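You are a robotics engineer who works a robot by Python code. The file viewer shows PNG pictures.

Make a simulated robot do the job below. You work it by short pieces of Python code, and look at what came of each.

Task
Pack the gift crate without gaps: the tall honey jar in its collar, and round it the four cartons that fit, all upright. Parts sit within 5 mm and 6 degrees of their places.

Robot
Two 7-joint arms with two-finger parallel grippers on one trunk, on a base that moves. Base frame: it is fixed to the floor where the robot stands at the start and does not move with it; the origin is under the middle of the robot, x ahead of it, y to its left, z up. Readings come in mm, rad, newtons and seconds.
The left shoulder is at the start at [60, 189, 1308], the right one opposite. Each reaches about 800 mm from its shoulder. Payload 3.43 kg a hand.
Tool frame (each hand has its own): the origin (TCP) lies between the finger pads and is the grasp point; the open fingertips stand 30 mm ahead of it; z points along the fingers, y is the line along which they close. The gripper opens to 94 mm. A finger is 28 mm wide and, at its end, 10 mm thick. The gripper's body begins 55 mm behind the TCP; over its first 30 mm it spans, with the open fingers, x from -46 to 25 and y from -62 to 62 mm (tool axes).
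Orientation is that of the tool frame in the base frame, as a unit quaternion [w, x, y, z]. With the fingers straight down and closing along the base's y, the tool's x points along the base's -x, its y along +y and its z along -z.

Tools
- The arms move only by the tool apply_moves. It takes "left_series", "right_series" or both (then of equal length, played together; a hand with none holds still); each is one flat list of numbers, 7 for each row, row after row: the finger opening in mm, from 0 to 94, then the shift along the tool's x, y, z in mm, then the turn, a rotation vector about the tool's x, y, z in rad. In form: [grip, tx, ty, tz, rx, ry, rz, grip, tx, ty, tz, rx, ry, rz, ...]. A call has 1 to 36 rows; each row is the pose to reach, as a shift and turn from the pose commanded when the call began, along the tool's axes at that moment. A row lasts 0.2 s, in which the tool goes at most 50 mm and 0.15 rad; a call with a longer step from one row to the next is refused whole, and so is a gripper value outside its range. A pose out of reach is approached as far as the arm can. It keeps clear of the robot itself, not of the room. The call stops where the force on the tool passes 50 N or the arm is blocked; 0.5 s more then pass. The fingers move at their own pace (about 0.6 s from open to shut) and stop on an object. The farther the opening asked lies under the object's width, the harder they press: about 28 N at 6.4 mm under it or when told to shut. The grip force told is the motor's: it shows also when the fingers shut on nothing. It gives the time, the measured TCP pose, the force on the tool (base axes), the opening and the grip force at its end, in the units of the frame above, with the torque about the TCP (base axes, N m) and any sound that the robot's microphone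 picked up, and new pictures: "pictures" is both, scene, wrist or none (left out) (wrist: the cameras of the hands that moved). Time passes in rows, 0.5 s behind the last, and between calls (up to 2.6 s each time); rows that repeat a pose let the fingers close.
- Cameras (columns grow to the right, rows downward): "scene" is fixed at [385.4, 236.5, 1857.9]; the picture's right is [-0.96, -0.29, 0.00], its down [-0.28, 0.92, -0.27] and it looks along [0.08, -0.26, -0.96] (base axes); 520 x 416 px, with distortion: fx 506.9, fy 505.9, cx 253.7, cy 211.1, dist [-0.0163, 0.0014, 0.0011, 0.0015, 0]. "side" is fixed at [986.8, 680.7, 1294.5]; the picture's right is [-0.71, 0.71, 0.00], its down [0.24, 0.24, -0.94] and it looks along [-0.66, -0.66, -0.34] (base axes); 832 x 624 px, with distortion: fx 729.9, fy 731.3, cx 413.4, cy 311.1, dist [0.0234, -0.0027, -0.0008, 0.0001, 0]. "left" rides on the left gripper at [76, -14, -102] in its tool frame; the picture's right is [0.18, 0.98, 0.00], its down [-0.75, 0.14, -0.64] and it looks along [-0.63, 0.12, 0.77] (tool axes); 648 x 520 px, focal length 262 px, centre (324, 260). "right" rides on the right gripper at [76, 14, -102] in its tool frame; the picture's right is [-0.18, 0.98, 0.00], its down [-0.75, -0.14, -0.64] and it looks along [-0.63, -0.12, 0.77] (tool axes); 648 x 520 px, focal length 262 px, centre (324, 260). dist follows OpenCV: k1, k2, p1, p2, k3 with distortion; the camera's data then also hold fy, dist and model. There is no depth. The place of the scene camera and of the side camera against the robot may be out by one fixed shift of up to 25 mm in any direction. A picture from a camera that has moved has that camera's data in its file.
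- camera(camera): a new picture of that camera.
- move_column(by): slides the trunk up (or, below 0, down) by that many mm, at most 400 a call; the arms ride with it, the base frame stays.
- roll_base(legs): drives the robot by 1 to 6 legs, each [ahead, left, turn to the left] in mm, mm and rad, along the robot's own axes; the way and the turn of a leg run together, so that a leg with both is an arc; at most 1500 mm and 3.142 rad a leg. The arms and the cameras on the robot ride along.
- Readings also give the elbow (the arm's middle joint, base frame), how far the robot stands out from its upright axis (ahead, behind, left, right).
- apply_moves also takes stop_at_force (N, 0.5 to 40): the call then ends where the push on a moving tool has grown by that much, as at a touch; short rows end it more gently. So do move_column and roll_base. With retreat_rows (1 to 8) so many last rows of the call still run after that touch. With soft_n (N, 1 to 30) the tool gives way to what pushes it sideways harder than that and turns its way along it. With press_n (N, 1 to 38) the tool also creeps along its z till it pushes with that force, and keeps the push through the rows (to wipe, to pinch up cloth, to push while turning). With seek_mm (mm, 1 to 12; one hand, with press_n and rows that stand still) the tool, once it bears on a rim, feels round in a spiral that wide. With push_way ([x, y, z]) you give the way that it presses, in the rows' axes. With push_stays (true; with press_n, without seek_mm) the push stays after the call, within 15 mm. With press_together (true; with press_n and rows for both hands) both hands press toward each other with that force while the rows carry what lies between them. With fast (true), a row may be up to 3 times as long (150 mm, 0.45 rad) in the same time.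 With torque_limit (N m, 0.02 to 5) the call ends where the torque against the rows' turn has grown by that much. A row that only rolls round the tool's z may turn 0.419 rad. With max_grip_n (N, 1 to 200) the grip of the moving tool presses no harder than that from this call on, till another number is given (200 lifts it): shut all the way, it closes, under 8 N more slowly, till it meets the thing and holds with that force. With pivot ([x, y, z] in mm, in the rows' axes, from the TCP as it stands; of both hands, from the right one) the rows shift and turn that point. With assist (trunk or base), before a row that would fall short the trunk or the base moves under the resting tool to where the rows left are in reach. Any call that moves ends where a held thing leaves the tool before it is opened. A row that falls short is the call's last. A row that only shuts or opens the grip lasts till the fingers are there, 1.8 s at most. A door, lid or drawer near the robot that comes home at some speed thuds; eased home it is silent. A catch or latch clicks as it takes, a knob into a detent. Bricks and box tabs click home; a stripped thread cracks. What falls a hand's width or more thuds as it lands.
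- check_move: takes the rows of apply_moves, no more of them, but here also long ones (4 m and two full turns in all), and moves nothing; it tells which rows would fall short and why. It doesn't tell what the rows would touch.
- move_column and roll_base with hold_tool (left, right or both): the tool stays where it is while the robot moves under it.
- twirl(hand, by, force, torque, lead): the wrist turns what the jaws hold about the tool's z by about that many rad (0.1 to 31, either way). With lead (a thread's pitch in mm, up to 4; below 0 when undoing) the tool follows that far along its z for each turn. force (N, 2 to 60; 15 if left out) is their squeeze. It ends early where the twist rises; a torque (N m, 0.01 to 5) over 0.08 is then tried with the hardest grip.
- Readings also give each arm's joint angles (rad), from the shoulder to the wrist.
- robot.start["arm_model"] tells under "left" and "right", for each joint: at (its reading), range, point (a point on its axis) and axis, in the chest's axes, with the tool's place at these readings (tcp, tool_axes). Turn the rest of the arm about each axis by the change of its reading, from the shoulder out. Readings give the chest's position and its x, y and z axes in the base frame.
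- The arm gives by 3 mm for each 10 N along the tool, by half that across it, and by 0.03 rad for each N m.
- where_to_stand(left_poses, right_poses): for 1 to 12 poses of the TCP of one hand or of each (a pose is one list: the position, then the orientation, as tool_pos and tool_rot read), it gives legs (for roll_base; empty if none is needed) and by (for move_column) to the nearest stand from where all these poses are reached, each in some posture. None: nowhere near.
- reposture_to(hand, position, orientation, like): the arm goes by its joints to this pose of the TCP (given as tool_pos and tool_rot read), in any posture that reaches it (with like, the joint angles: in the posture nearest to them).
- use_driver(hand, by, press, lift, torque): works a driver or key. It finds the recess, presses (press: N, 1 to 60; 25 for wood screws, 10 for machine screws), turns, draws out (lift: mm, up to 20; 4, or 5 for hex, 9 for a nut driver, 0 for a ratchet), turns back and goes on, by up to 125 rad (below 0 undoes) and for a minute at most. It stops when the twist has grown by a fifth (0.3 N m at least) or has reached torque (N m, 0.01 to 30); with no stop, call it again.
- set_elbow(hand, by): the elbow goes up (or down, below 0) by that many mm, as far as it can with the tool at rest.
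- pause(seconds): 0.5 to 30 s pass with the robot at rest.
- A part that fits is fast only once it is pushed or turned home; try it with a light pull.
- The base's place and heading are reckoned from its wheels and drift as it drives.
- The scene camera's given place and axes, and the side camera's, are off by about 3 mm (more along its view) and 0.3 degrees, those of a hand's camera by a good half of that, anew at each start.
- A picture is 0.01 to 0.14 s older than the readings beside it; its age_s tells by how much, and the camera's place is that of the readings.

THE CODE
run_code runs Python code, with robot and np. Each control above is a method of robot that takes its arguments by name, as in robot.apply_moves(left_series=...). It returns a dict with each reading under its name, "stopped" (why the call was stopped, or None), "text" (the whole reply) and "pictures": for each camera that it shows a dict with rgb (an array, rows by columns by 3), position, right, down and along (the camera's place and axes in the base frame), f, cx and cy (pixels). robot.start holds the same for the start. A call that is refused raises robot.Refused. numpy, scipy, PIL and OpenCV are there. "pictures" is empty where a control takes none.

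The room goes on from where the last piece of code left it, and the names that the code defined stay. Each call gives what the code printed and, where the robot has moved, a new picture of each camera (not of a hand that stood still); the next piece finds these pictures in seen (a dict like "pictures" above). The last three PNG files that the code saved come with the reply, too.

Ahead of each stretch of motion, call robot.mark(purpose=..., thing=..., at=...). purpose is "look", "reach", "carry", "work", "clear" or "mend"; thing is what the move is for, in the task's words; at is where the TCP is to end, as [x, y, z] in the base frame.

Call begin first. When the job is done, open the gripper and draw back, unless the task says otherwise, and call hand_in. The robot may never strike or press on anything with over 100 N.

Request:
begin()

```text
The code runs in /workdir/runs/start0.
time: 0.0
left_tool_pos: [319.1, 437.9, 1137.0]
left_tool_rot: [-0.001, 0.0, 1.0, 0.0]
left_wrist_force: [0.1, 0.5, -0.3]
left_moment: [-0.02, 0.0, 0.0]
left_opening: 94.0
left_finger_force: 0.1
left_joint angles: [0.766, 0.188, 0.661, 1.672, 0.0, 0.621, -0.766]
left_elbow: [183.8, 307.8, 1543.3]
right_tool_pos: [331.8, -111.5, 1132.8]
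right_tool_rot: [-0.001, 0.0, 1.0, -0.001]
right_wrist_force: [-0.9, 0.6, 0.0]
right_moment: [-0.03, 0.0, 0.02]
right_opening: 93.9
right_finger_force: 0.0
right_joint angles: [-0.271, 0.208, 0.372, 2.187, 0.0, 0.377, 0.271]
right_elbow: [204.9, -149.1, 1578.7]
trunk travel left (down, up): [-880.0, 110.0]
robot x, y, heading: [-1.3, -2.5, -0.002]
stands out: [381.0, 230.0, 500.0, 268.0]
chest position: [0.9, 0.6, 1307.5]
chest axes: [[1.0, 0.0, -0.001], [0.0, 1.0, -0.0009], [0.001, 0.0009, 1.0]]
at 0 s; pictures: scene, right, left, side
```

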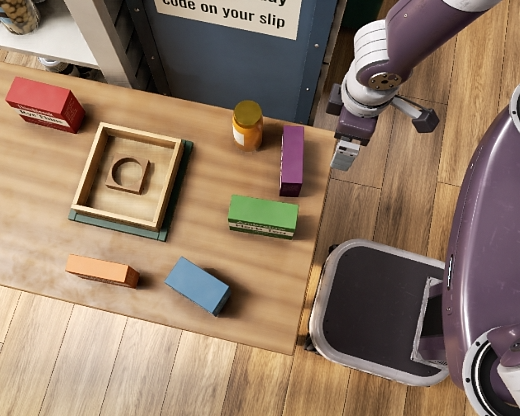

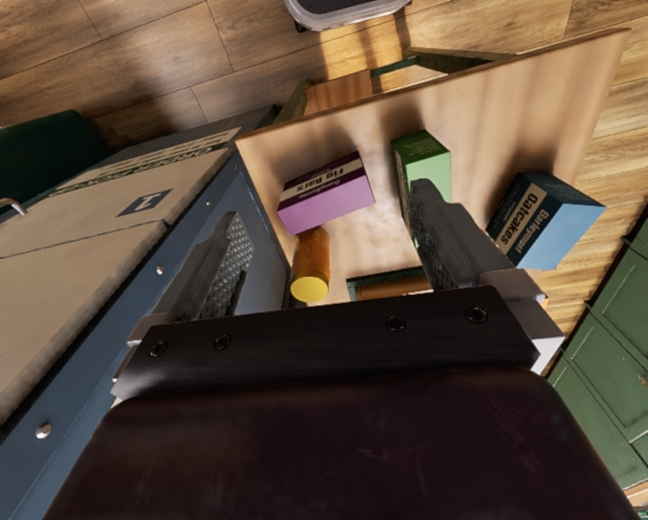

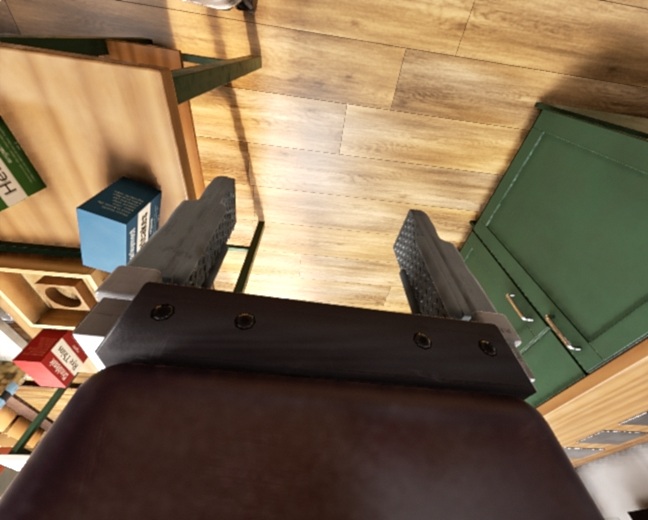

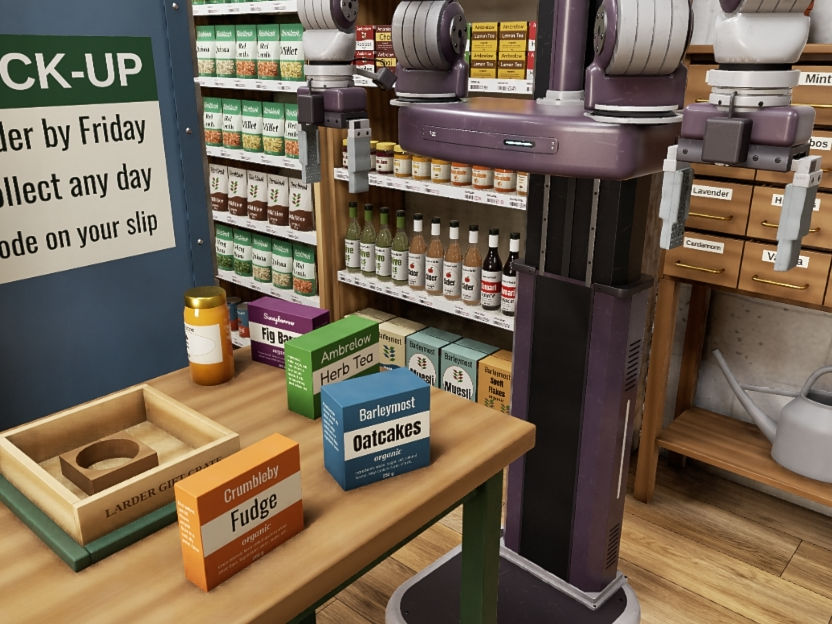

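```python
import cv2, os
from PIL import Image
print(robot.start.keys())
P=robot.start['pictures']
for k,v in P.items():
    print(k,{a:(b if a!='rgb' else b.shape) for a,b in v.items()})
    Image.fromarray(v['rgb']).save(f'start_{k}.png')
def crop(img,x0,y0,x1,y1,s,name,grid=True):
    c=cv2.resize(img[y0:y1,x0:x1],None,fx=s,fy=s,interpolation=cv2.INTER_CUBIC).copy()
    if grid:
        st=10 if s>=6 else 20
        for x in range((x0+st-1)//st*st,x1,st):
            X=int((x-x0+.5)*s); cv2.line(c,(X,0),(X,8),(255,255,0),1); cv2.putText(c,str(x),(X-10,20),0,.38,(255,255,0),1)
        for y in range((y0+st-1)//st*st,y1,st):
            Y=int((y-y0+.5)*s); cv2.line(c,(0,Y),(8,Y),(255,255,0),1); cv2.putText(c,str(y),(10,Y+4),0,.38,(255,255,0),1)
    Image.fromarray(c).save(name)
crop(P['scene']['rgb'],0,60,340,360,4,'a.png')
crop(P['side']['rgb'],0,270,460,624,3,'b.png')
print(robot.start['arm_model'])
```

```text
dict_keys(['stopped', 'text', 'time', 'left_tool_pos', 'left_tool_rot', 'left_wrist_force', 'left_moment', 'left_opening', 'left_finger_force', 'left_joint angles', 'left_elbow', 'right_tool_pos', 'right_tool_rot', 'right_wrist_force', 'right_moment', 'right_opening', 'right_finger_force', 'right_joint angles', 'right_elbow', 'trunk travel left (down, up)', 'robot x, y, heading', 'stands out', 'chest position', 'chest axes', 'pictures', 'arm_model'])
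scene {'position': array([ 385.4,  236.5, 1857.9]), 'right': array([-0.9582, -0.286 ,  0.    ]), 'down': array([-0.2755,  0.9233, -0.2676]), 'along': array([ 0.0765, -0.2564, -0.9635]), 'f': 506.9, 'cx': 253.7, 'cy': 211.1, 'fy': 505.9, 'dist': array([-0.0163,  0.0014,  0.0011,  0.0015,  0.    ]), 'model': 'radial', 'age_s': 0.1, 'rgb': (416, 520, 3)}
right {'position': array([ 255.4,  -98.9, 1234. ]), 'right': array([1.824e-01, 9.832e-01, 1.000e-04]), 'down': array([ 0.7543, -0.1399,  0.6414]), 'along': array([ 0.6307, -0.1169, -0.7671]), 'f': 262.2, 'cx': 324.0, 'cy': 260.0, 'age_s': 0.097, 'rgb': (520, 648, 3)}
left {'position': array([ 243.4,  422.9, 1239.5]), 'right': array([-1.846e-01,  9.828e-01, -8.000e-04]), 'down': array([0.7549, 0.1424, 0.6402]), 'along': array([ 0.6294,  0.1175, -0.7681]), 'f': 262.2, 'cx': 324.0, 'cy': 260.0, 'age_s': 0.075, 'rgb': (520, 648, 3)}
side {'position': array([ 986.8,  680.7, 1294.5]), 'right': array([-0.7066,  0.7077,  0.    ]), 'down': array([ 0.2426,  0.2422, -0.9394]), 'along': array([-0.6648, -0.6637, -0.3428]), 'f': 729.9, 'cx': 413.4, 'cy': 311.1, 'fy': 731.3, 'dist': array([ 0.0234, -0.0027, -0.0008,  0.0001,  0.    ]), 'model': 'radial', 'age_s': 0.092, 'rgb': (624, 832, 3)}
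{'left': {'at': [0.7655, 0.18762, 0.66131, 1.6715, -0.00017, 0.62099, -0.7655], 'range': [[-2.25147, 2.25147], [-0.31416, 2.70526], [-0.45379, 1.65806], [0.03491, 2.56563], [-2.86234, 2.86234], [-2.00713, 0.95993], [-3.00197, 3.00197]], 'point': [[58.8, 187.7, -99.4], [58.7, 187.6, 0.6], [79.9, 208.0, 156.6], [182.2, 306.4, 235.7], [238.9, 360.9, 185.6], [316.2, 435.2, 36.2], [316.3, 435.3, -33.8]], 'axis': [[-0.001, -0.0009, 1.0], [-0.6929, 0.721, -0.0001], [-0.6929, 0.721, -0.0001], [-0.6929, 0.721, -0.0001], [-0.4204, -0.404, 0.8124], [-0.6929, 0.7211, 0.0], [-0.001, -0.001, 1.0]], 'slides': [False, False, False, False, False, False, False], 'tcp': [316.5, 435.4, -168.8], 'tool_axes': [[-1.0, 0.0, -0.001], [0.0, 1.0, 0.001], [0.001, 0.001, -1.0]]}, 'right': {'at': [-0.2714, 0.20769, 0.37141, 2.18602, -0.00017, 0.37647, 0.2714], 'range': [[-2.25147, 2.25147], [-0.31416, 2.70526], [-0.45379, 1.65806], [0.03491, 2.56563], [-2.86234, 2.86234], [-2.00713, 0.95993], [-3.00197, 3.00197]], 'point': [[58.8, -189.9, -99.7], [58.7, -190.0, 0.3], [90.0, -181.4, 155.7], [201.6, -150.4, 269.7], [263.4, -133.2, 202.1], [328.7, -114.9, 31.1], [328.8, -114.8, -38.9]], 'axis': [[0.001, 0.0009, -1.0], [-0.2681, 0.9634, 0.0006], [-0.2681, 0.9634, 0.0006], [-0.2681, 0.9634, 0.0006], [0.3552, 0.0994, -0.9295], [-0.2682, 0.9634, 0.0006], [0.001, 0.0009, -1.0]], 'slides': [False, False, False, False, False, False, False], 'tcp': [328.9, -114.7, -173.9], 'tool_axes': [[-1.0, -0.0001, -0.001], [-0.0001, 1.0, 0.0009], [0.001, 0.0009, -1.0]]}}
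at 0 s; pictures: start_side.png, a.png, b.png
```

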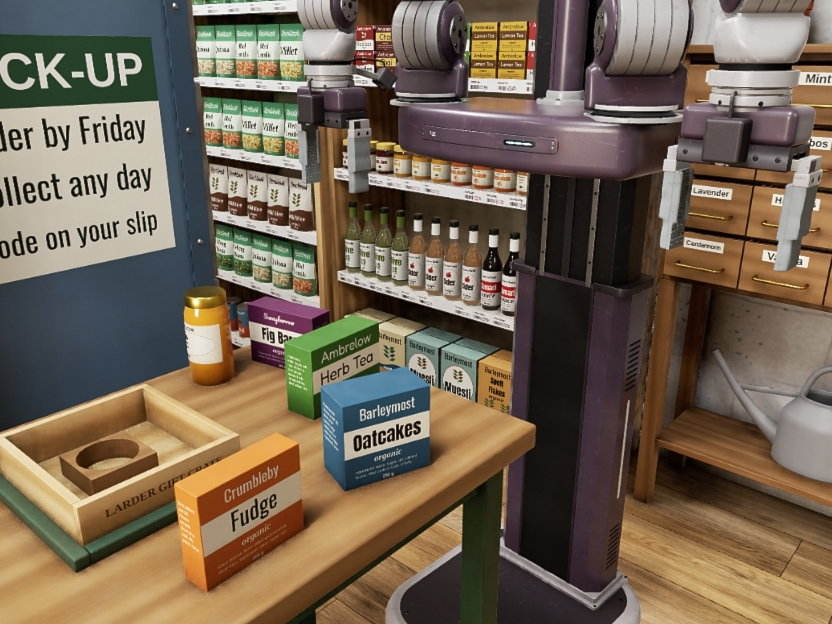

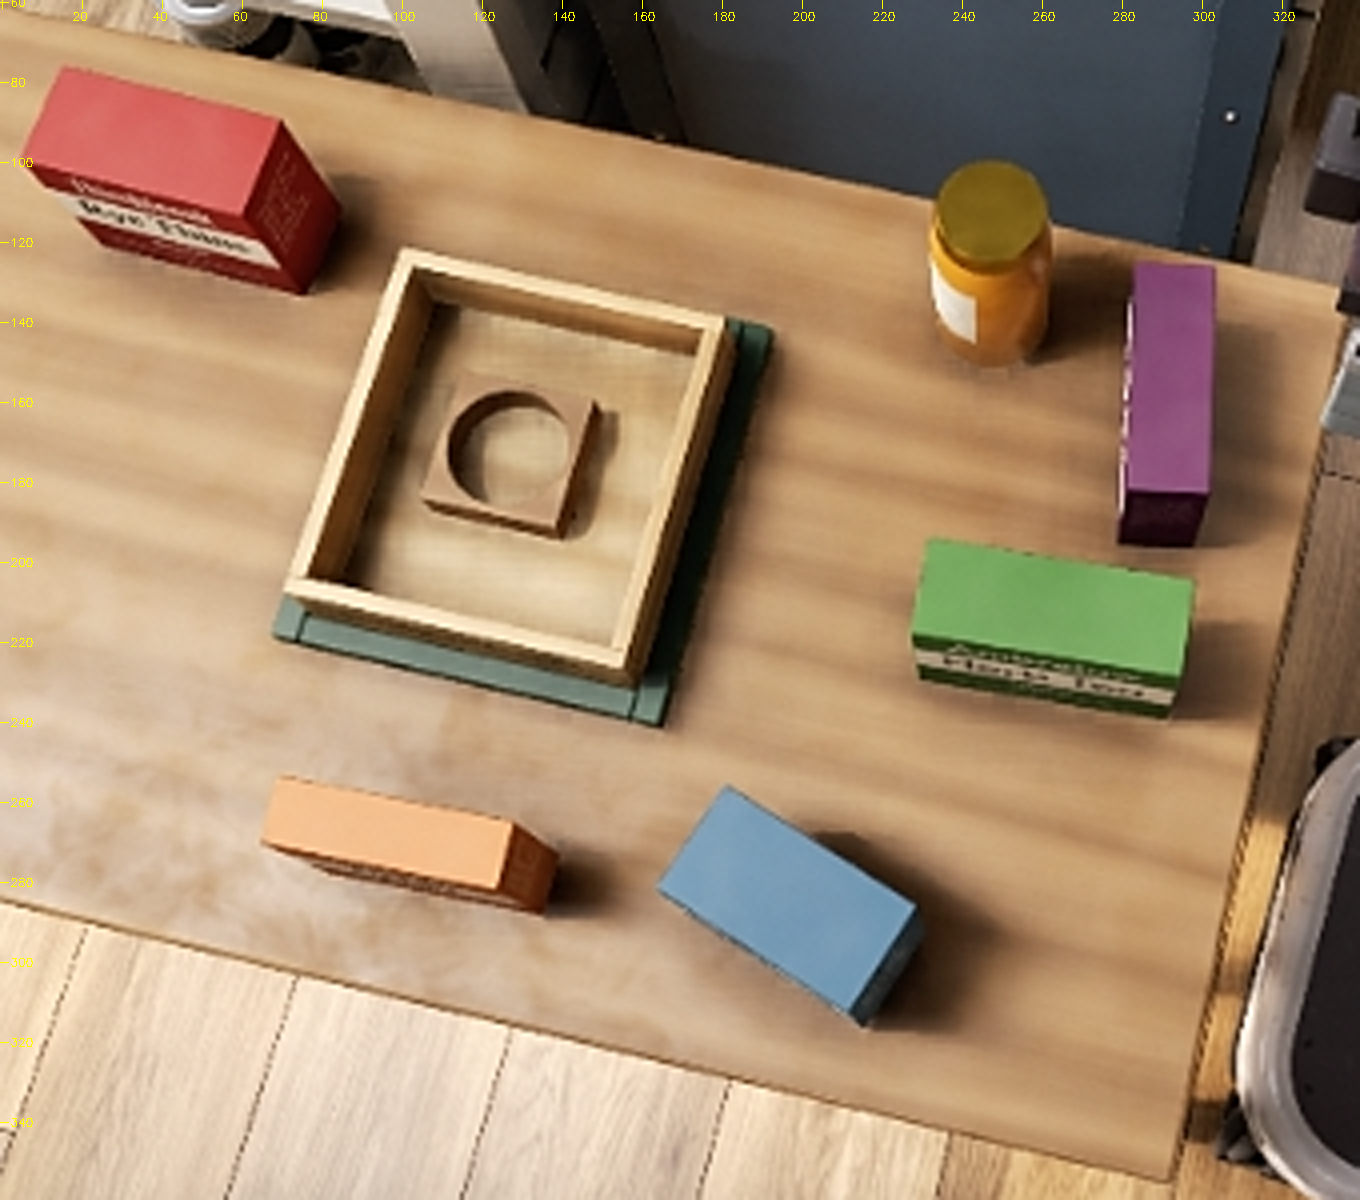

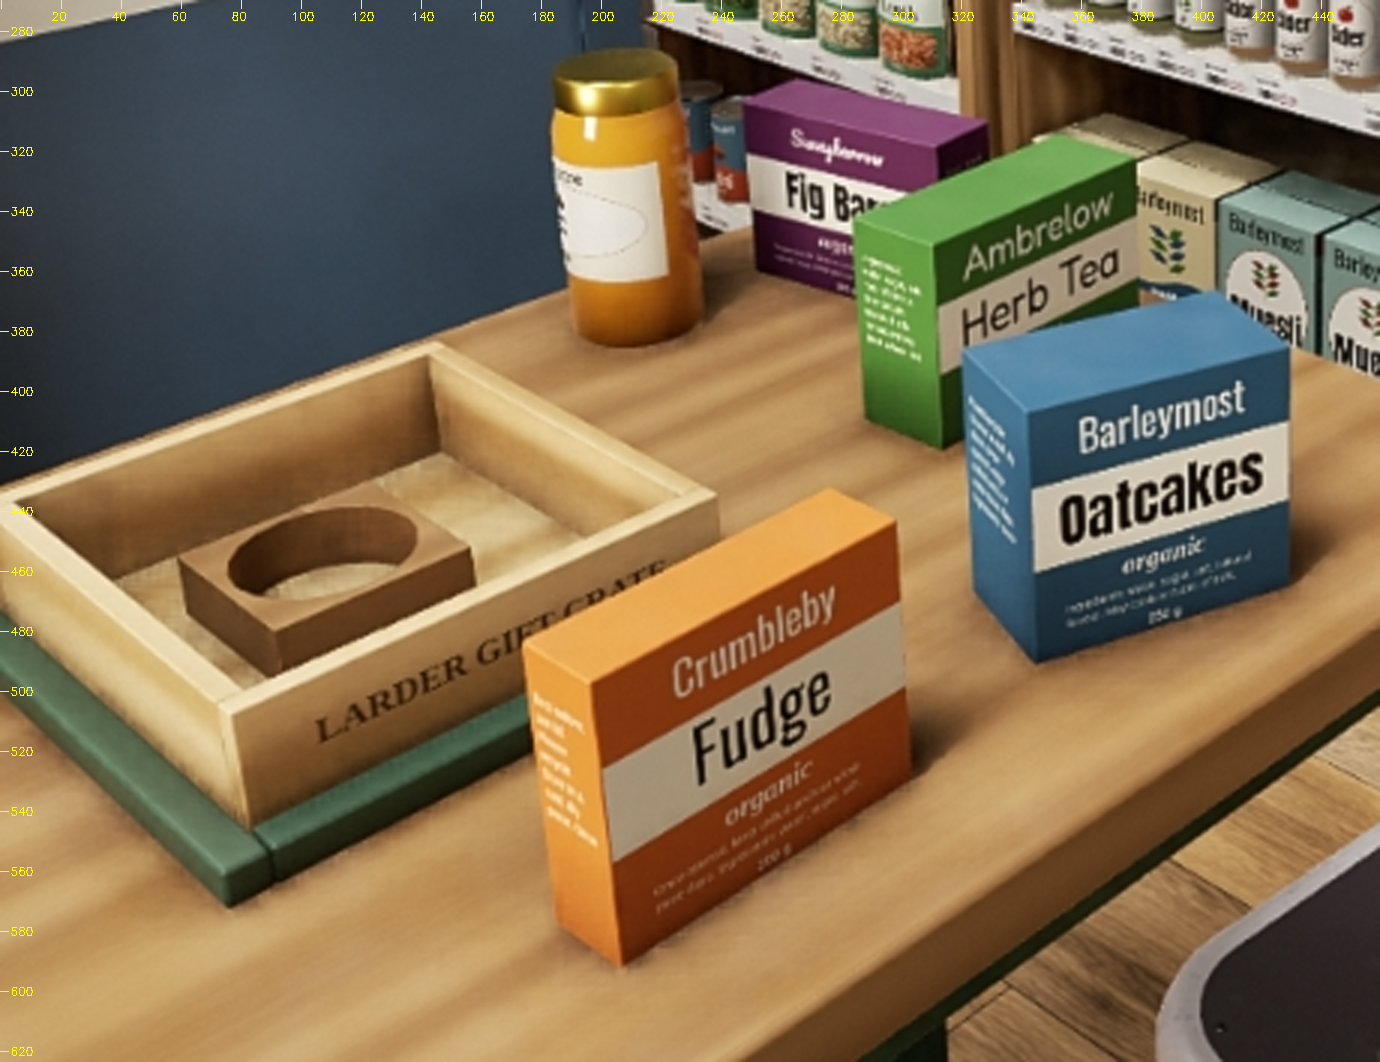

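```python
def grab(cam,n=8):
    ims=[];
    for i in range(n):
        r=robot.camera(camera=cam); c=r['pictures'][cam]; ims.append(c['rgb'].astype(float))
    c=dict(c); c['rgb']=np.clip(np.mean(ims,0)+.5,0,255).astype(np.uint8); c['sd']=float(np.std(ims,0).mean()); return c
C0={k:grab(k) for k in ['scene','side','left','right']}
print({k:v['sd'] for k,v in C0.items()})
def proj(c,X):
    X=np.atleast_2d(np.array(X,float)); d=X-c['position']
    x=d@c['right']/(d@c['along']); y=d@c['down']/(d@c['along'])
    if 'dist' in c:
        k1,k2,p1,p2,k3=c['dist']; r2=x*x+y*y; ra=1+k1*r2+k2*r2*r2+k3*r2**3
        x,y=x*ra+2*p1*x*y+p2*(r2+2*x*x), y*ra+p1*(r2+2*y*y)+2*p2*x*y
    return np.stack([c['f']*x+c['cx'],c.get('fy',c['f'])*y+c['cy']],-1)
def ray(c,uv):
    K=np.array([[c['f'],0,c['cx']],[0,c.get('fy',c['f']),c['cy']],[0,0,1]])
    p=cv2.undistortPoints(np.array(uv,float).reshape(1,1,2),K,np.array(c.get('dist',np.zeros(5)),float)).ravel()
    d=c['right']*p[0]+c['down']*p[1]+c['along']; return d/np.linalg.norm(d)
def onz(c,uv,z):
    d=ray(c,uv); return c['position']+d*(z-c['position'][2])/d[2]
def tri(obs):
    A=np.zeros((3,3));b=np.zeros(3)
    for c,uv in obs:
        d=ray(c,uv);M=np.eye(3)-np.outer(d,d);A+=M;b+=M@c['position']
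    X=np.linalg.solve(A,b); return X,[np.round(proj(c,X)[0]-uv,1) for c,uv in obs]
crop(C0['scene']['rgb'],60,110,200,250,9,'a.png')
crop(C0['right']['rgb'],220,90,630,320,3,'b.png')
crop(C0['left']['rgb'],0,30,260,410,3,'c.png')
```

```text
{'scene': 0.7177916020051712, 'side': 0.6895377624409706, 'left': 4.173264003042155, 'right': 4.845181344633578}
at 0 s; pictures: a.png, b.png, c.png
```

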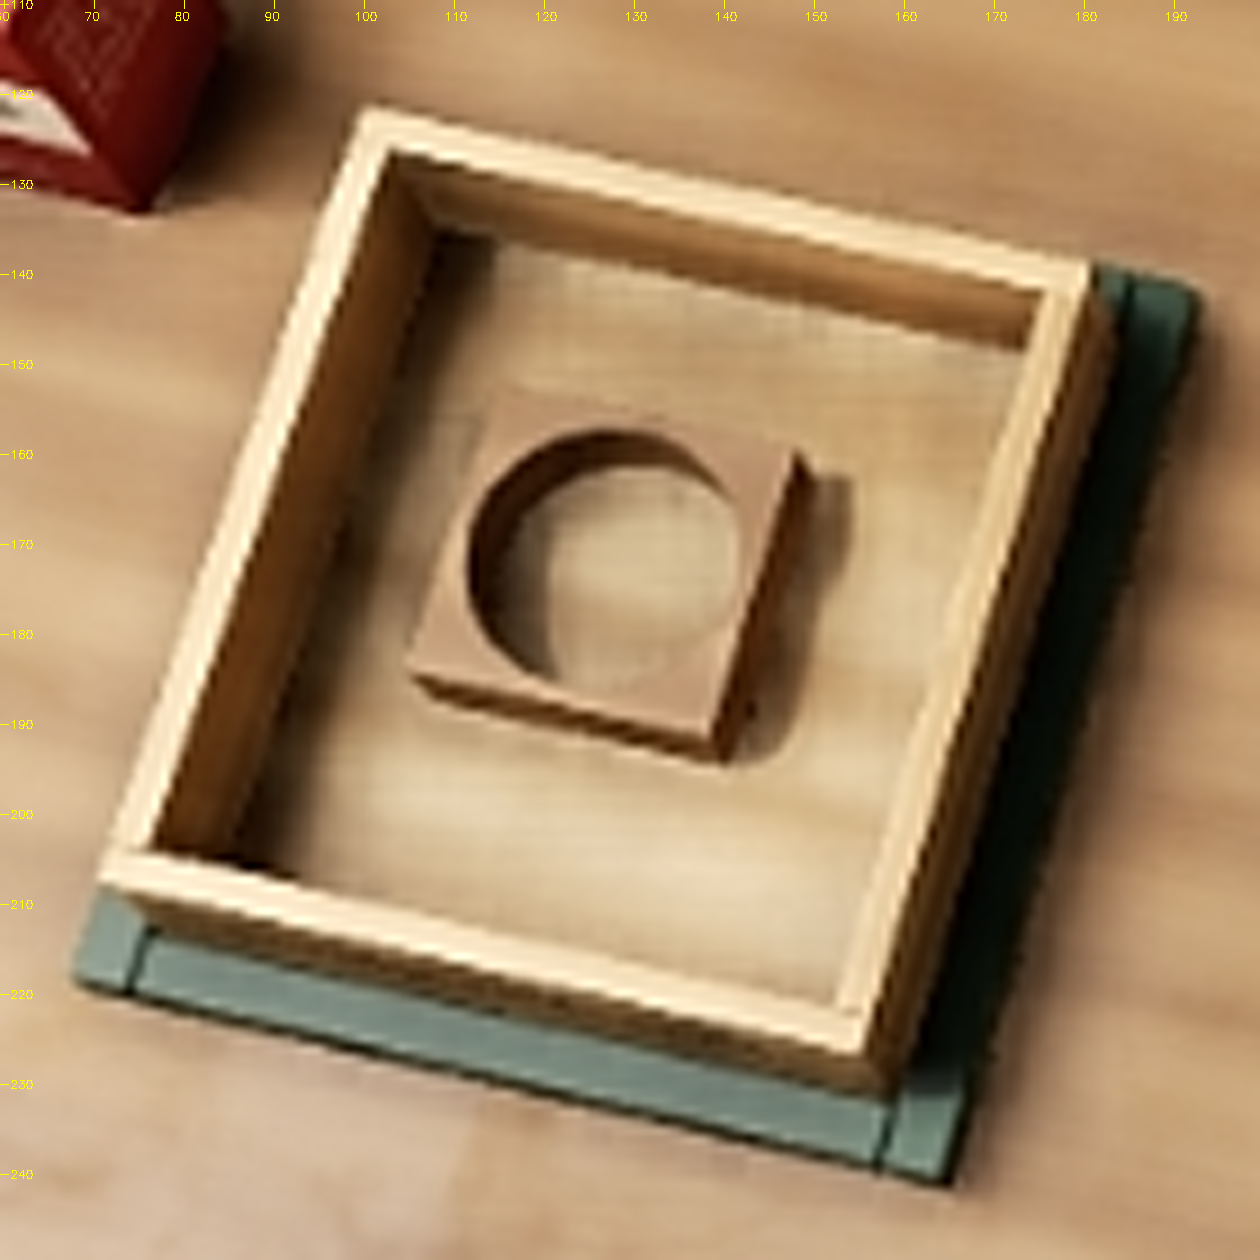

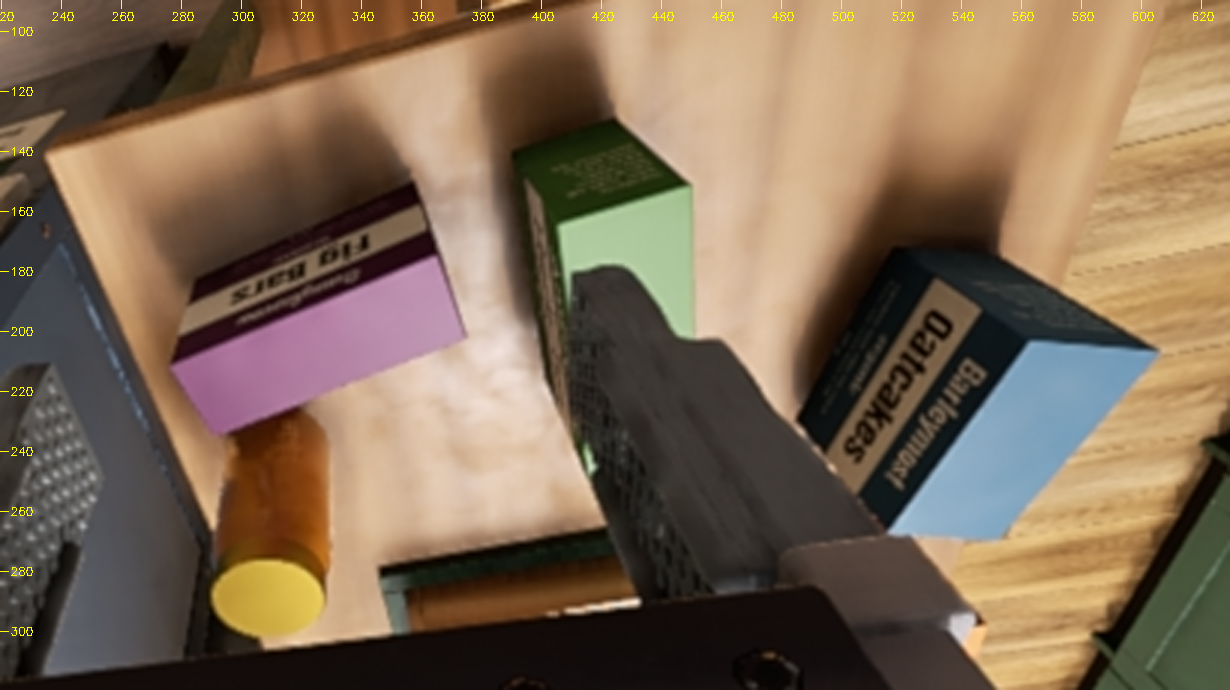

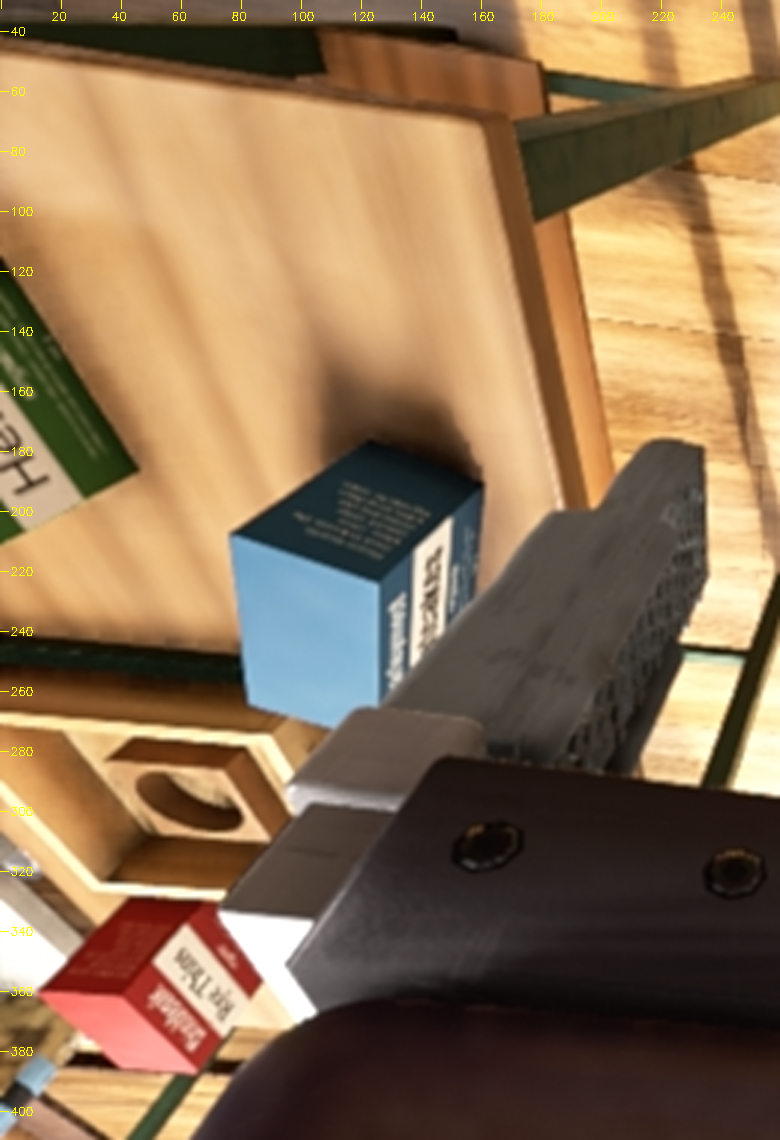

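```python
crop(C0['scene']['rgb'],0,60,340,360,4,'a.png')
crop(C0['side']['rgb'],0,270,460,624,3,'b.png')
crop(C0['side']['rgb'],0,370,250,580,5,'c.png')
for k in C0: print(k,C0[k]['position'],C0[k]['along'])
```

```text
scene [ 385.4  236.5 1857.9] [ 0.0765 -0.2564 -0.9635]
side [ 986.8  680.7 1294.5] [-0.6648 -0.6637 -0.3428]
left [ 243.4  422.9 1239.5] [ 0.6294  0.1175 -0.7681]
right [ 255.4  -98.9 1234. ] [ 0.6307 -0.1169 -0.7671]
at 0 s; pictures: a.png, b.png, c.png
```

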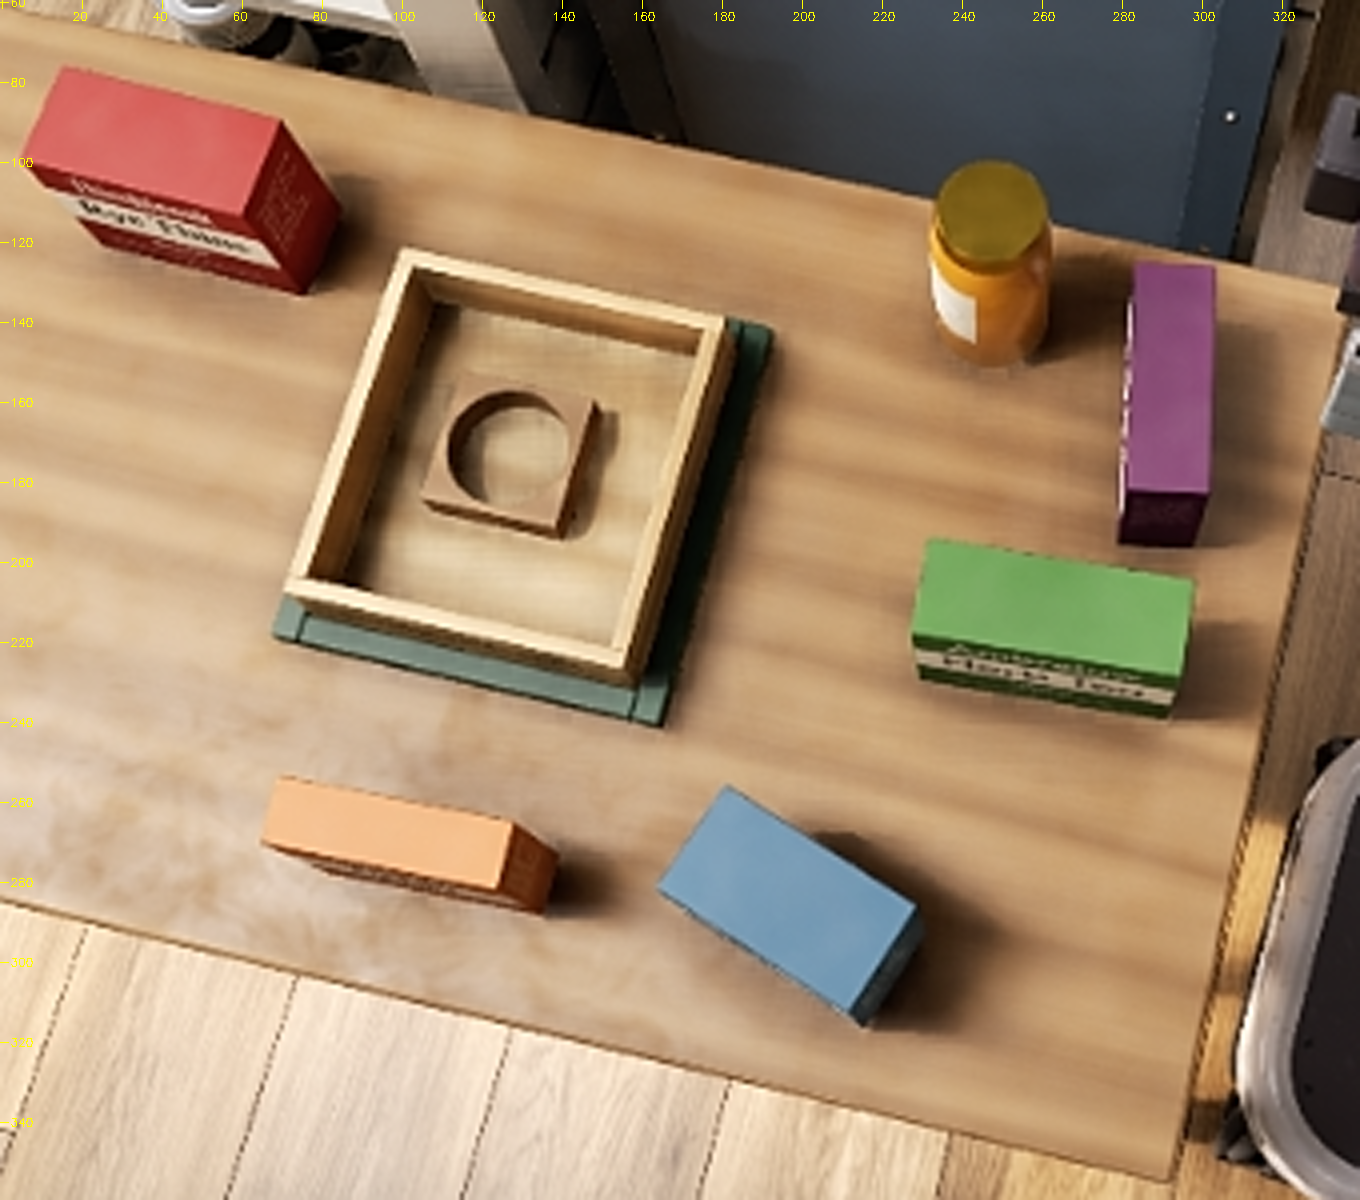

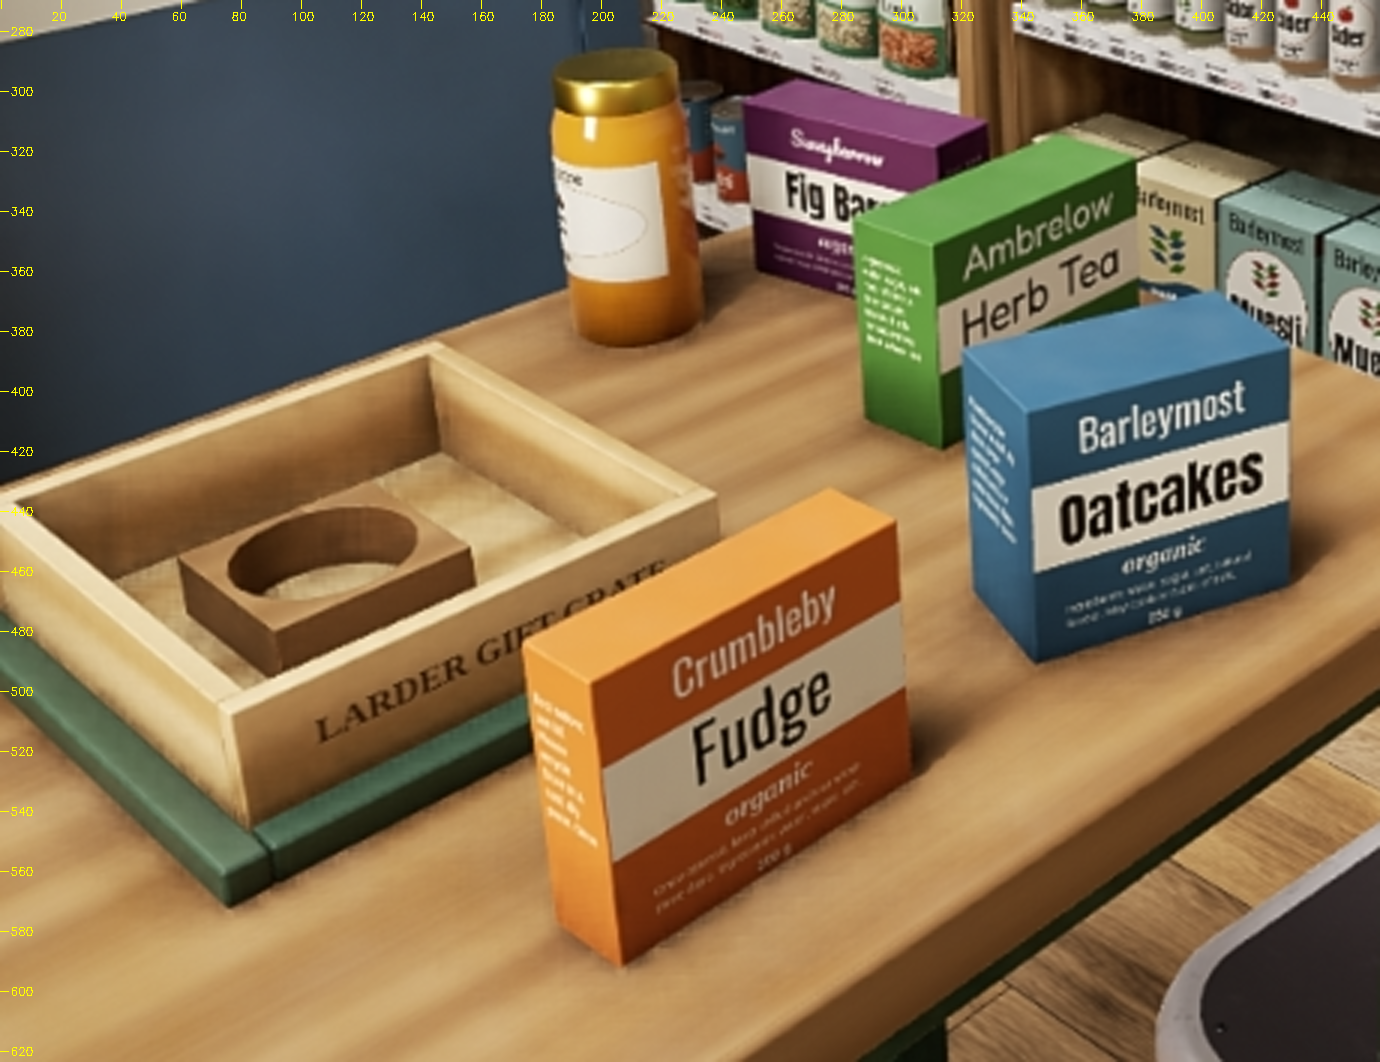

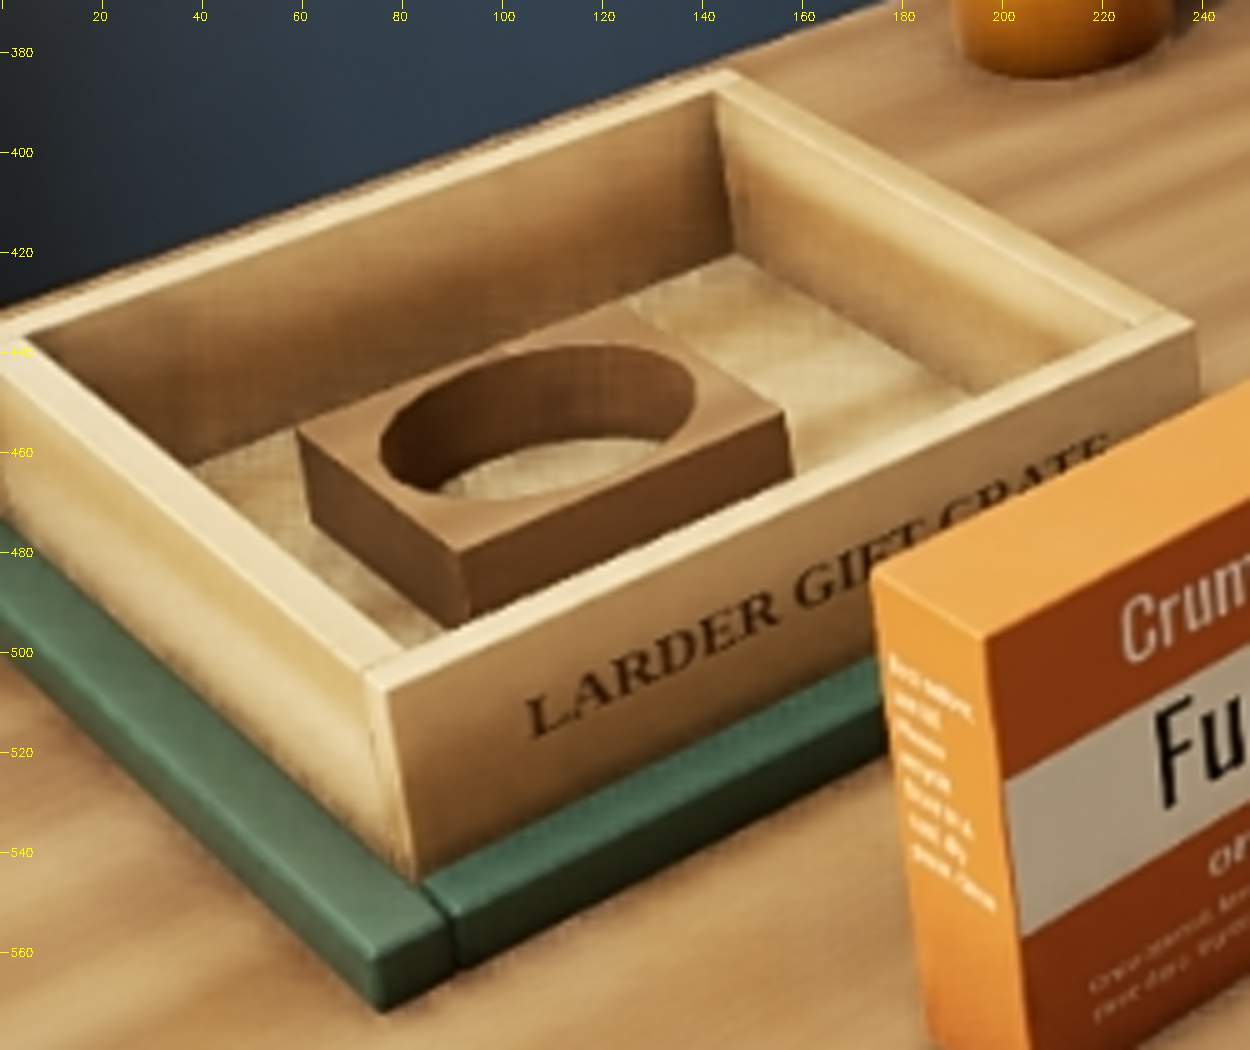

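```python
from scipy.optimize import least_squares
from scipy.spatial.transform import Rotation as Rot
OBS=[]
def add(cam,cr,obj,lst):
    x0,y0,s=cr
    for key,(X,Y) in lst.items():
        OBS.append((cam,obj,(1 if key[0]=='+' else -1,1 if key[1]=='+' else -1,key[2]=='t'),np.array([x0+X/s-.5,y0+Y/s-.5])))
cr=(0,60,4)
add('scene',cr,'red',{'+-t':(62,67),'--t':(281,120),'-+t':(243,213),'++t':(21,162),'--b':(343,209),'-+b':(307,296),'++b':(103,247)})
add('scene',cr,'orange',{'+-t':(280,775),'--t':(513,821),'-+t':(497,890),'++t':(260,843),'--b':(560,850),'-+b':(544,914),'++b':(325,872)})
add('scene',cr,'blue',{'+-t':(727,785),'--t':(918,906),'-+t':(848,1014),'++t':(657,888),'-+b':(866,1027)})
add('scene',cr,'green',{'+-t':(928,538),'--t':(1195,579),'-+t':(1183,677),'++t':(911,635),'-+b':(1169,718),'++b':(918,679)})
add('scene',cr,'purple',{'+-t':(1135,263),'--t':(1215,265),'-+t':(1209,492),'++t':(1127,490),'-+b':(1194,547),'++b':(1118,544)})
cr=(0,270,3)
add('side',cr,'orange',{'++t':(592,683),'+-t':(523,641),'--t':(829,488),'-+t':(896,520),'++b':(623,966),'+-b':(557,918),'-+b':(912,775)})
add('side',cr,'blue',{'++t':(1029,411),'+-t':(962,349),'--t':(1213,291),'-+t':(1290,346),'++b':(1038,662),'+-b':(974,589),'-+b':(1290,584)})
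add('side',cr,'green',{'++t':(933,243),'+-t':(853,215),'--t':(1062,136),'-+t':(1136,158),'++b':(944,449),'+-b':(866,416)})
add('side',cr,'purple',{'+-t':(743,103),'--t':(796,80),'-+t':(988,120),'++t':(937,146),'+-b':(757,270)})
cr=(220,90,3)
add('right',cr,'purple',{'--t':(171,366),'-+t':(436,254),'++t':(466,337),'+-t':(219,437),'-+b':(414,181),'--b':(196,277)})
add('right',cr,'green',{'--t':(557,223),'-+t':(692,184),'--b':(512,152),'-+b':(615,118)})
add('right',cr,'blue',{'--t':(1029,340),'-+t':(1159,350),'++t':(1003,539),'--b':(896,247),'+-b':(797,416)})
cr=(0,30,3)
add('left',cr,'blue',{'--t':(231,534),'-+t':(380,582),'+-t':(249,705),'--b':(371,439),'-+b':(484,484)})
add('left',cr,'green',{'-+b':(140,468)})
add('left',cr,'red',{'--t':(42,991),'-+t':(118,994),'++t':(198,1073),'+-t':(115,1067),'--b':(131,898)})
cr=(60,110,9)
add('scene',cr,'outer',{'+-t':(365,105),'--t':(1092,262),'-+t':(866,1055),'++t':(98,882)})
add('scene',cr,'inner',{'+-t':(388,150),'--t':(1045,293),'-+t':(838,1005),'++t':(150,850),'+-b':(440,226)})
add('scene',cr,'collar',{'--t':(796,450),'-+t':(711,738),'++t':(408,673),'+-t':(497,385),'-+b':(733,765),'--b':(817,478),'++b':(436,700)})
cr=(0,370,5)
add('side',cr,'outer',{'--t':(728,68),'-+t':(1196,323),'++t':(385,692)})
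add('side',cr,'inner',{'--t':(716,91),'+-t':(22,334),'++t':(405,652),'-+t':(1135,327),'--b':(738,254)})
add('side',cr,'collar',{'+-t':(297,427),'++t':(456,553),'-+t':(783,411),'--t':(620,303),'+-b':(312,521)})
for o in ['orange','blue','green','purple','outer','collar']:
    for key in [(1,1,True),(-1,-1,True),(-1,1,False)]:
        ob=[(C0[c],uv) for c,oo,k,uv in OBS if oo==o and k==key and c in('scene','side')]
        if len(ob)>1: print(o,key,*tri(ob))
        ob=[(C0[c],uv) for c,oo,k,uv in OBS if oo==o and k==key and c in('left','right')]
        if len(ob)>1: print('   hands',o,key,*tri(ob))
```

```text
orange (1, 1, True) [753.23184109 199.19648105 949.90111142] [array([0.1, 0.2]), array([-0.4, -0.1])]
orange (-1, -1, True) [646.85181549 156.87993152 949.90198279] [array([0.1, 0.2]), array([-0.3, -0.1])]
orange (-1, 1, False) [643.15661213 187.60805771 856.30622641] [array([0. , 0.1]), array([-0.1, -0. ])]
blue (1, 1, True) [573.48591225 167.14037551 953.71873689] [array([0.1, 0.2]), array([-0.3, -0.1])]
blue (-1, -1, True) [460.23462962 140.59126987 952.57536115] [array([-0.1, -0.3]), array([0.6, 0.1])]
   hands blue (-1, -1, True) [452.93195124 153.17254802 951.28803546] [array([0. , 0.4]), array([-0. , -0.3])]
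blue (-1, 1, False) [474.38530568 194.21912585 855.48941734] [array([0. , 0.1]), array([-0.1, -0. ])]
green (1, 1, True) [501.05387429  21.39311363 948.54244284] [array([-0.1, -0.2]), array([0.4, 0.1])]
green (-1, -1, True) [380.88393995 -41.87687599 946.49759887] [array([0.3, 0.5]), array([-0.8, -0.2])]
   hands green (-1, 1, False) [426.93760501  36.42050425 852.90006205] [array([11.5, 39.9]), array([-17.5, -42.6])]
purple (1, 1, True) [424.23229628 -76.96031566 943.60701689] [array([0., 0.]), array([ 0., -0.])]
purple (-1, -1, True) [ 414.79655887 -202.48419202  942.5879727 ] [array([-0. , -0.1]), array([0.1, 0. ])]
outer (1, 1, True) [807.09997743  78.89219953 907.12934696] [array([-0., -0.]), array([0.2, 0.1])]
outer (-1, -1, True) [ 646.44047349 -120.91447565  906.74787483] [array([0.1, 0.1]), array([-0.2, -0. ])]
collar (1, 1, True) [768.42580143   9.43060283 885.82446911] [array([-0.2, -0.3]), array([0.7, 0.2])]
collar (-1, -1, True) [701.75245483 -65.38399783 886.17110528] [array([0.1, 0.1]), array([-0.3, -0.1])]
at 0 s; pictures: none, as the robot has not moved
```

```python
OBS=[(c,o,((1,1,False) if (c=='left' and o=='green') else k),uv) for c,o,k,uv in OBS]
BOX=['red','orange','blue','green','purple']
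par={'zt':855.,'zf':862.,'zc':886.,'zr':907.,'wall':9.}
for n,v in {'red':(900,-120,0,120,50,95),'orange':(700,180,0,110,30,95),'blue':(516,154,-.3,100,55,95),'green':(440,-10,.1,125,45,95),'purple':(420,-140,.25,40,118,90)}.items():
    for k,x in zip(['x','y','a','lx','ly','h'],v): par[n+'_'+k]=float(x)
for k,x in zip(['x','y','a','lx','ly'],(727,-21,.07,160,175)): par['cr_'+k]=float(x)
for k,x in zip(['x','y','lx','ly'],(8,-7,70,70)): par['co_'+k]=float(x)
for c in ['scene','side','left','right']:
    for i in range(6): par[f'{c}{i}']=0.
for i in range(3): par[f'sh{i}']=0.
def camc(p,name,c):
    c=dict(c); Rm=np.array([c['right'],c['down'],c['along']]).T
    U,_,Vt=np.linalg.svd(Rm); Rm=U@Vt
    d=np.array([p[f'{name}{i}'] for i in range(6)])
    pos=c['position']+Rm@d[:3]
    if name in('scene','side'): pos=pos+np.array([p[f'sh{i}'] for i in range(3)])
    Rm=Rm@Rot.from_rotvec(d[3:]).as_matrix()
    c.update(position=pos,right=Rm[:,0],down=Rm[:,1],along=Rm[:,2])
    pp=p.get('pp_hand',0) if name in('left','right') else p.get('pp_fix',0)
    c['cx']=c['cx']+pp; c['cy']=c['cy']+pp
    return c
def R2(a): return np.array([[np.cos(a),-np.sin(a)],[np.sin(a),np.cos(a)]])
def corner(p,o,k):
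    sx,sy,t=k
    if o in('outer','inner','collar'):
        if o=='collar': l=np.array([p['co_x']+sx*p['co_lx']/2,p['co_y']+sy*p['co_ly']/2]); z=p['zc'] if t else p['zf']
        else:
            w=p['wall'] if o=='outer' else 0
            l=np.array([sx*(p['cr_lx']/2+w),sy*(p['cr_ly']/2+w)]); z=p['zr'] if t else p['zf']
        return np.r_[np.array([p['cr_x'],p['cr_y']])+R2(p['cr_a'])@l,z]
    return np.r_[np.array([p[o+'_x'],p[o+'_y']])+R2(p[o+'_a'])@np.array([sx*p[o+'_lx']/2,sy*p[o+'_ly']/2]),p['zt']+(p[o+'_h'] if t else 0)]
par['pp_hand']=-.5; par['pp_fix']=0.
def priors(p):
    r=[]
    for c in ['scene','side','left','right']:
        s=1 if c in('scene','side') else .55
        r+=[p[f'{c}{i}']/(s*sd) for i,sd in enumerate([2,2,4,.0035,.0035,.0035])]
    r+=[p[f'sh{i}']/15 for i in range(3)]
    r+=[(p['pp_hand']+.5)/.2,(p['pp_fix']+.2)/.3]
    return r
def fit(par,fun,keys=None):
    keys=keys or list(par)
    def f(x):
        p=dict(par);p.update(zip(keys,x)); return np.array(fun(p))
    s=least_squares(f,[par[k] for k in keys],x_scale='jac',loss='soft_l1',f_scale=2)
    p=dict(par);p.update(zip(keys,s.x))
    sd=dict(zip(keys,np.sqrt(np.diag(np.linalg.pinv(s.jac.T@s.jac,rcond=1e-15)))))
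    return p,sd,s
def fun0(p):
    cs={k:camc(p,k,C0[k]) for k in C0}
    r=[(proj(cs[c],corner(p,o,k))[0]-uv)/.4 for c,o,k,uv in OBS]
    return np.r_[np.ravel(r),priors(p)]
p0,sd,s=fit(par,fun0)
def show(p,sd,pre=None):
    print('; '.join(f"{k}={p[k]:.{4 if abs(p[k])<.5 else 1}f}±{sd[k]:.2g}" for k in sd if pre is None or k.startswith(pre)))
show(p0,sd)
r=s.fun[:2*len(OBS)].reshape(-1,2)*.4
print(np.sqrt((r**2).mean()),[(OBS[i][:3],r[i].round(1)) for i in range(len(OBS)) if np.abs(r[i]).max()>.9])
```

```text
zt=851.6±2.1; zf=858.5±2.1; zc=881.2±2; zr=902.2±2; wall=8.8±0.24; red_x=936.0±2.7; red_y=-101.0±1.7; red_a=0.0333±0.0056; red_lx=118.8±0.82; red_ly=55.4±0.8; red_h=93.4±0.98; orange_x=694.0±2; orange_y=191.1±1.3; orange_a=0.1053±0.0035; orange_lx=111.0±0.47; orange_ly=31.7±0.35; orange_h=93.6±0.46; blue_x=510.9±1.6; blue_y=167.7±1.2; blue_a=-0.2650±0.0033; blue_lx=102.2±0.44; blue_ly=55.0±0.36; blue_h=97.7±0.46; green_x=434.6±1.5; green_y=2.0±1.2; green_a=0.1286±0.0036; green_lx=126.6±0.6; green_ly=46.8±0.39; green_h=92.0±0.52; purple_x=412.8±1.5; purple_y=-126.9±1.4; purple_a=0.2455±0.0034; purple_lx=39.3±0.4; purple_ly=117.8±0.57; purple_h=87.9±0.5; cr_x=720.8±2.1; cr_y=-8.6±1.4; cr_a=0.0618±0.0021; cr_lx=156.2±0.62; cr_ly=171.5±0.75; co_x=8.0±0.25; co_y=-7.9±0.43; co_lx=71.6±0.43; co_ly=70.9±0.56; scene0=0.5±1.9; scene1=0.0459±1.7; scene2=-2.3±2.7; scene3=0.0013±0.002; scene4=0.0007±0.002; scene5=-0.0001±0.0015; side0=-0.1937±1.7; side1=0.7±1.9; side2=-0.9±3; side3=0.0026±0.0012; side4=0.0003±0.0017; side5=-0.0010±0.0013; left0=-0.4510±1.1; left1=0.0276±0.92; left2=0.5±1.8; left3=0.0018±0.0016; left4=0.0060±0.0023; left5=-0.0001±0.0015; right0=0.3165±1.1; right1=-0.0986±0.91; right2=-0.9±1.8; right3=0.0003±0.0016; right4=-0.0045±0.0023; right5=-0.0000±0.0014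; sh0=-5.2±2.7; sh1=14.0±2.7; sh2=-4.6±2.6; pp_hand=-0.4637±0.19; pp_fix=-0.1842±0.29
0.6150253798743351 [(('scene', 'red', (-1, 1, True)), array([0., 1.])), (('scene', 'red', (-1, -1, False)), array([-0.4, -1. ])), (('side', 'green', (-1, -1, True)), array([-1.2, -0.6])), (('right', 'purple', (-1, -1, False)), array([0.1, 1.1])), (('right', 'blue', (1, 1, True)), array([-1.4, -0.2])), (('right', 'blue', (-1, -1, False)), array([-1.2, -0.3])), (('right', 'blue', (1, -1, False)), array([-0.7,  1.2])), (('left', 'red', (-1, -1, True)), array([-3.3, -0.1])), (('left', 'red', (1, -1, True)), array([1.9, 0.2])), (('left', 'red', (-1, -1, False)), array([ 2.8, -5.5]))]
at 0 s; pictures: none, as the robot has not moved
```

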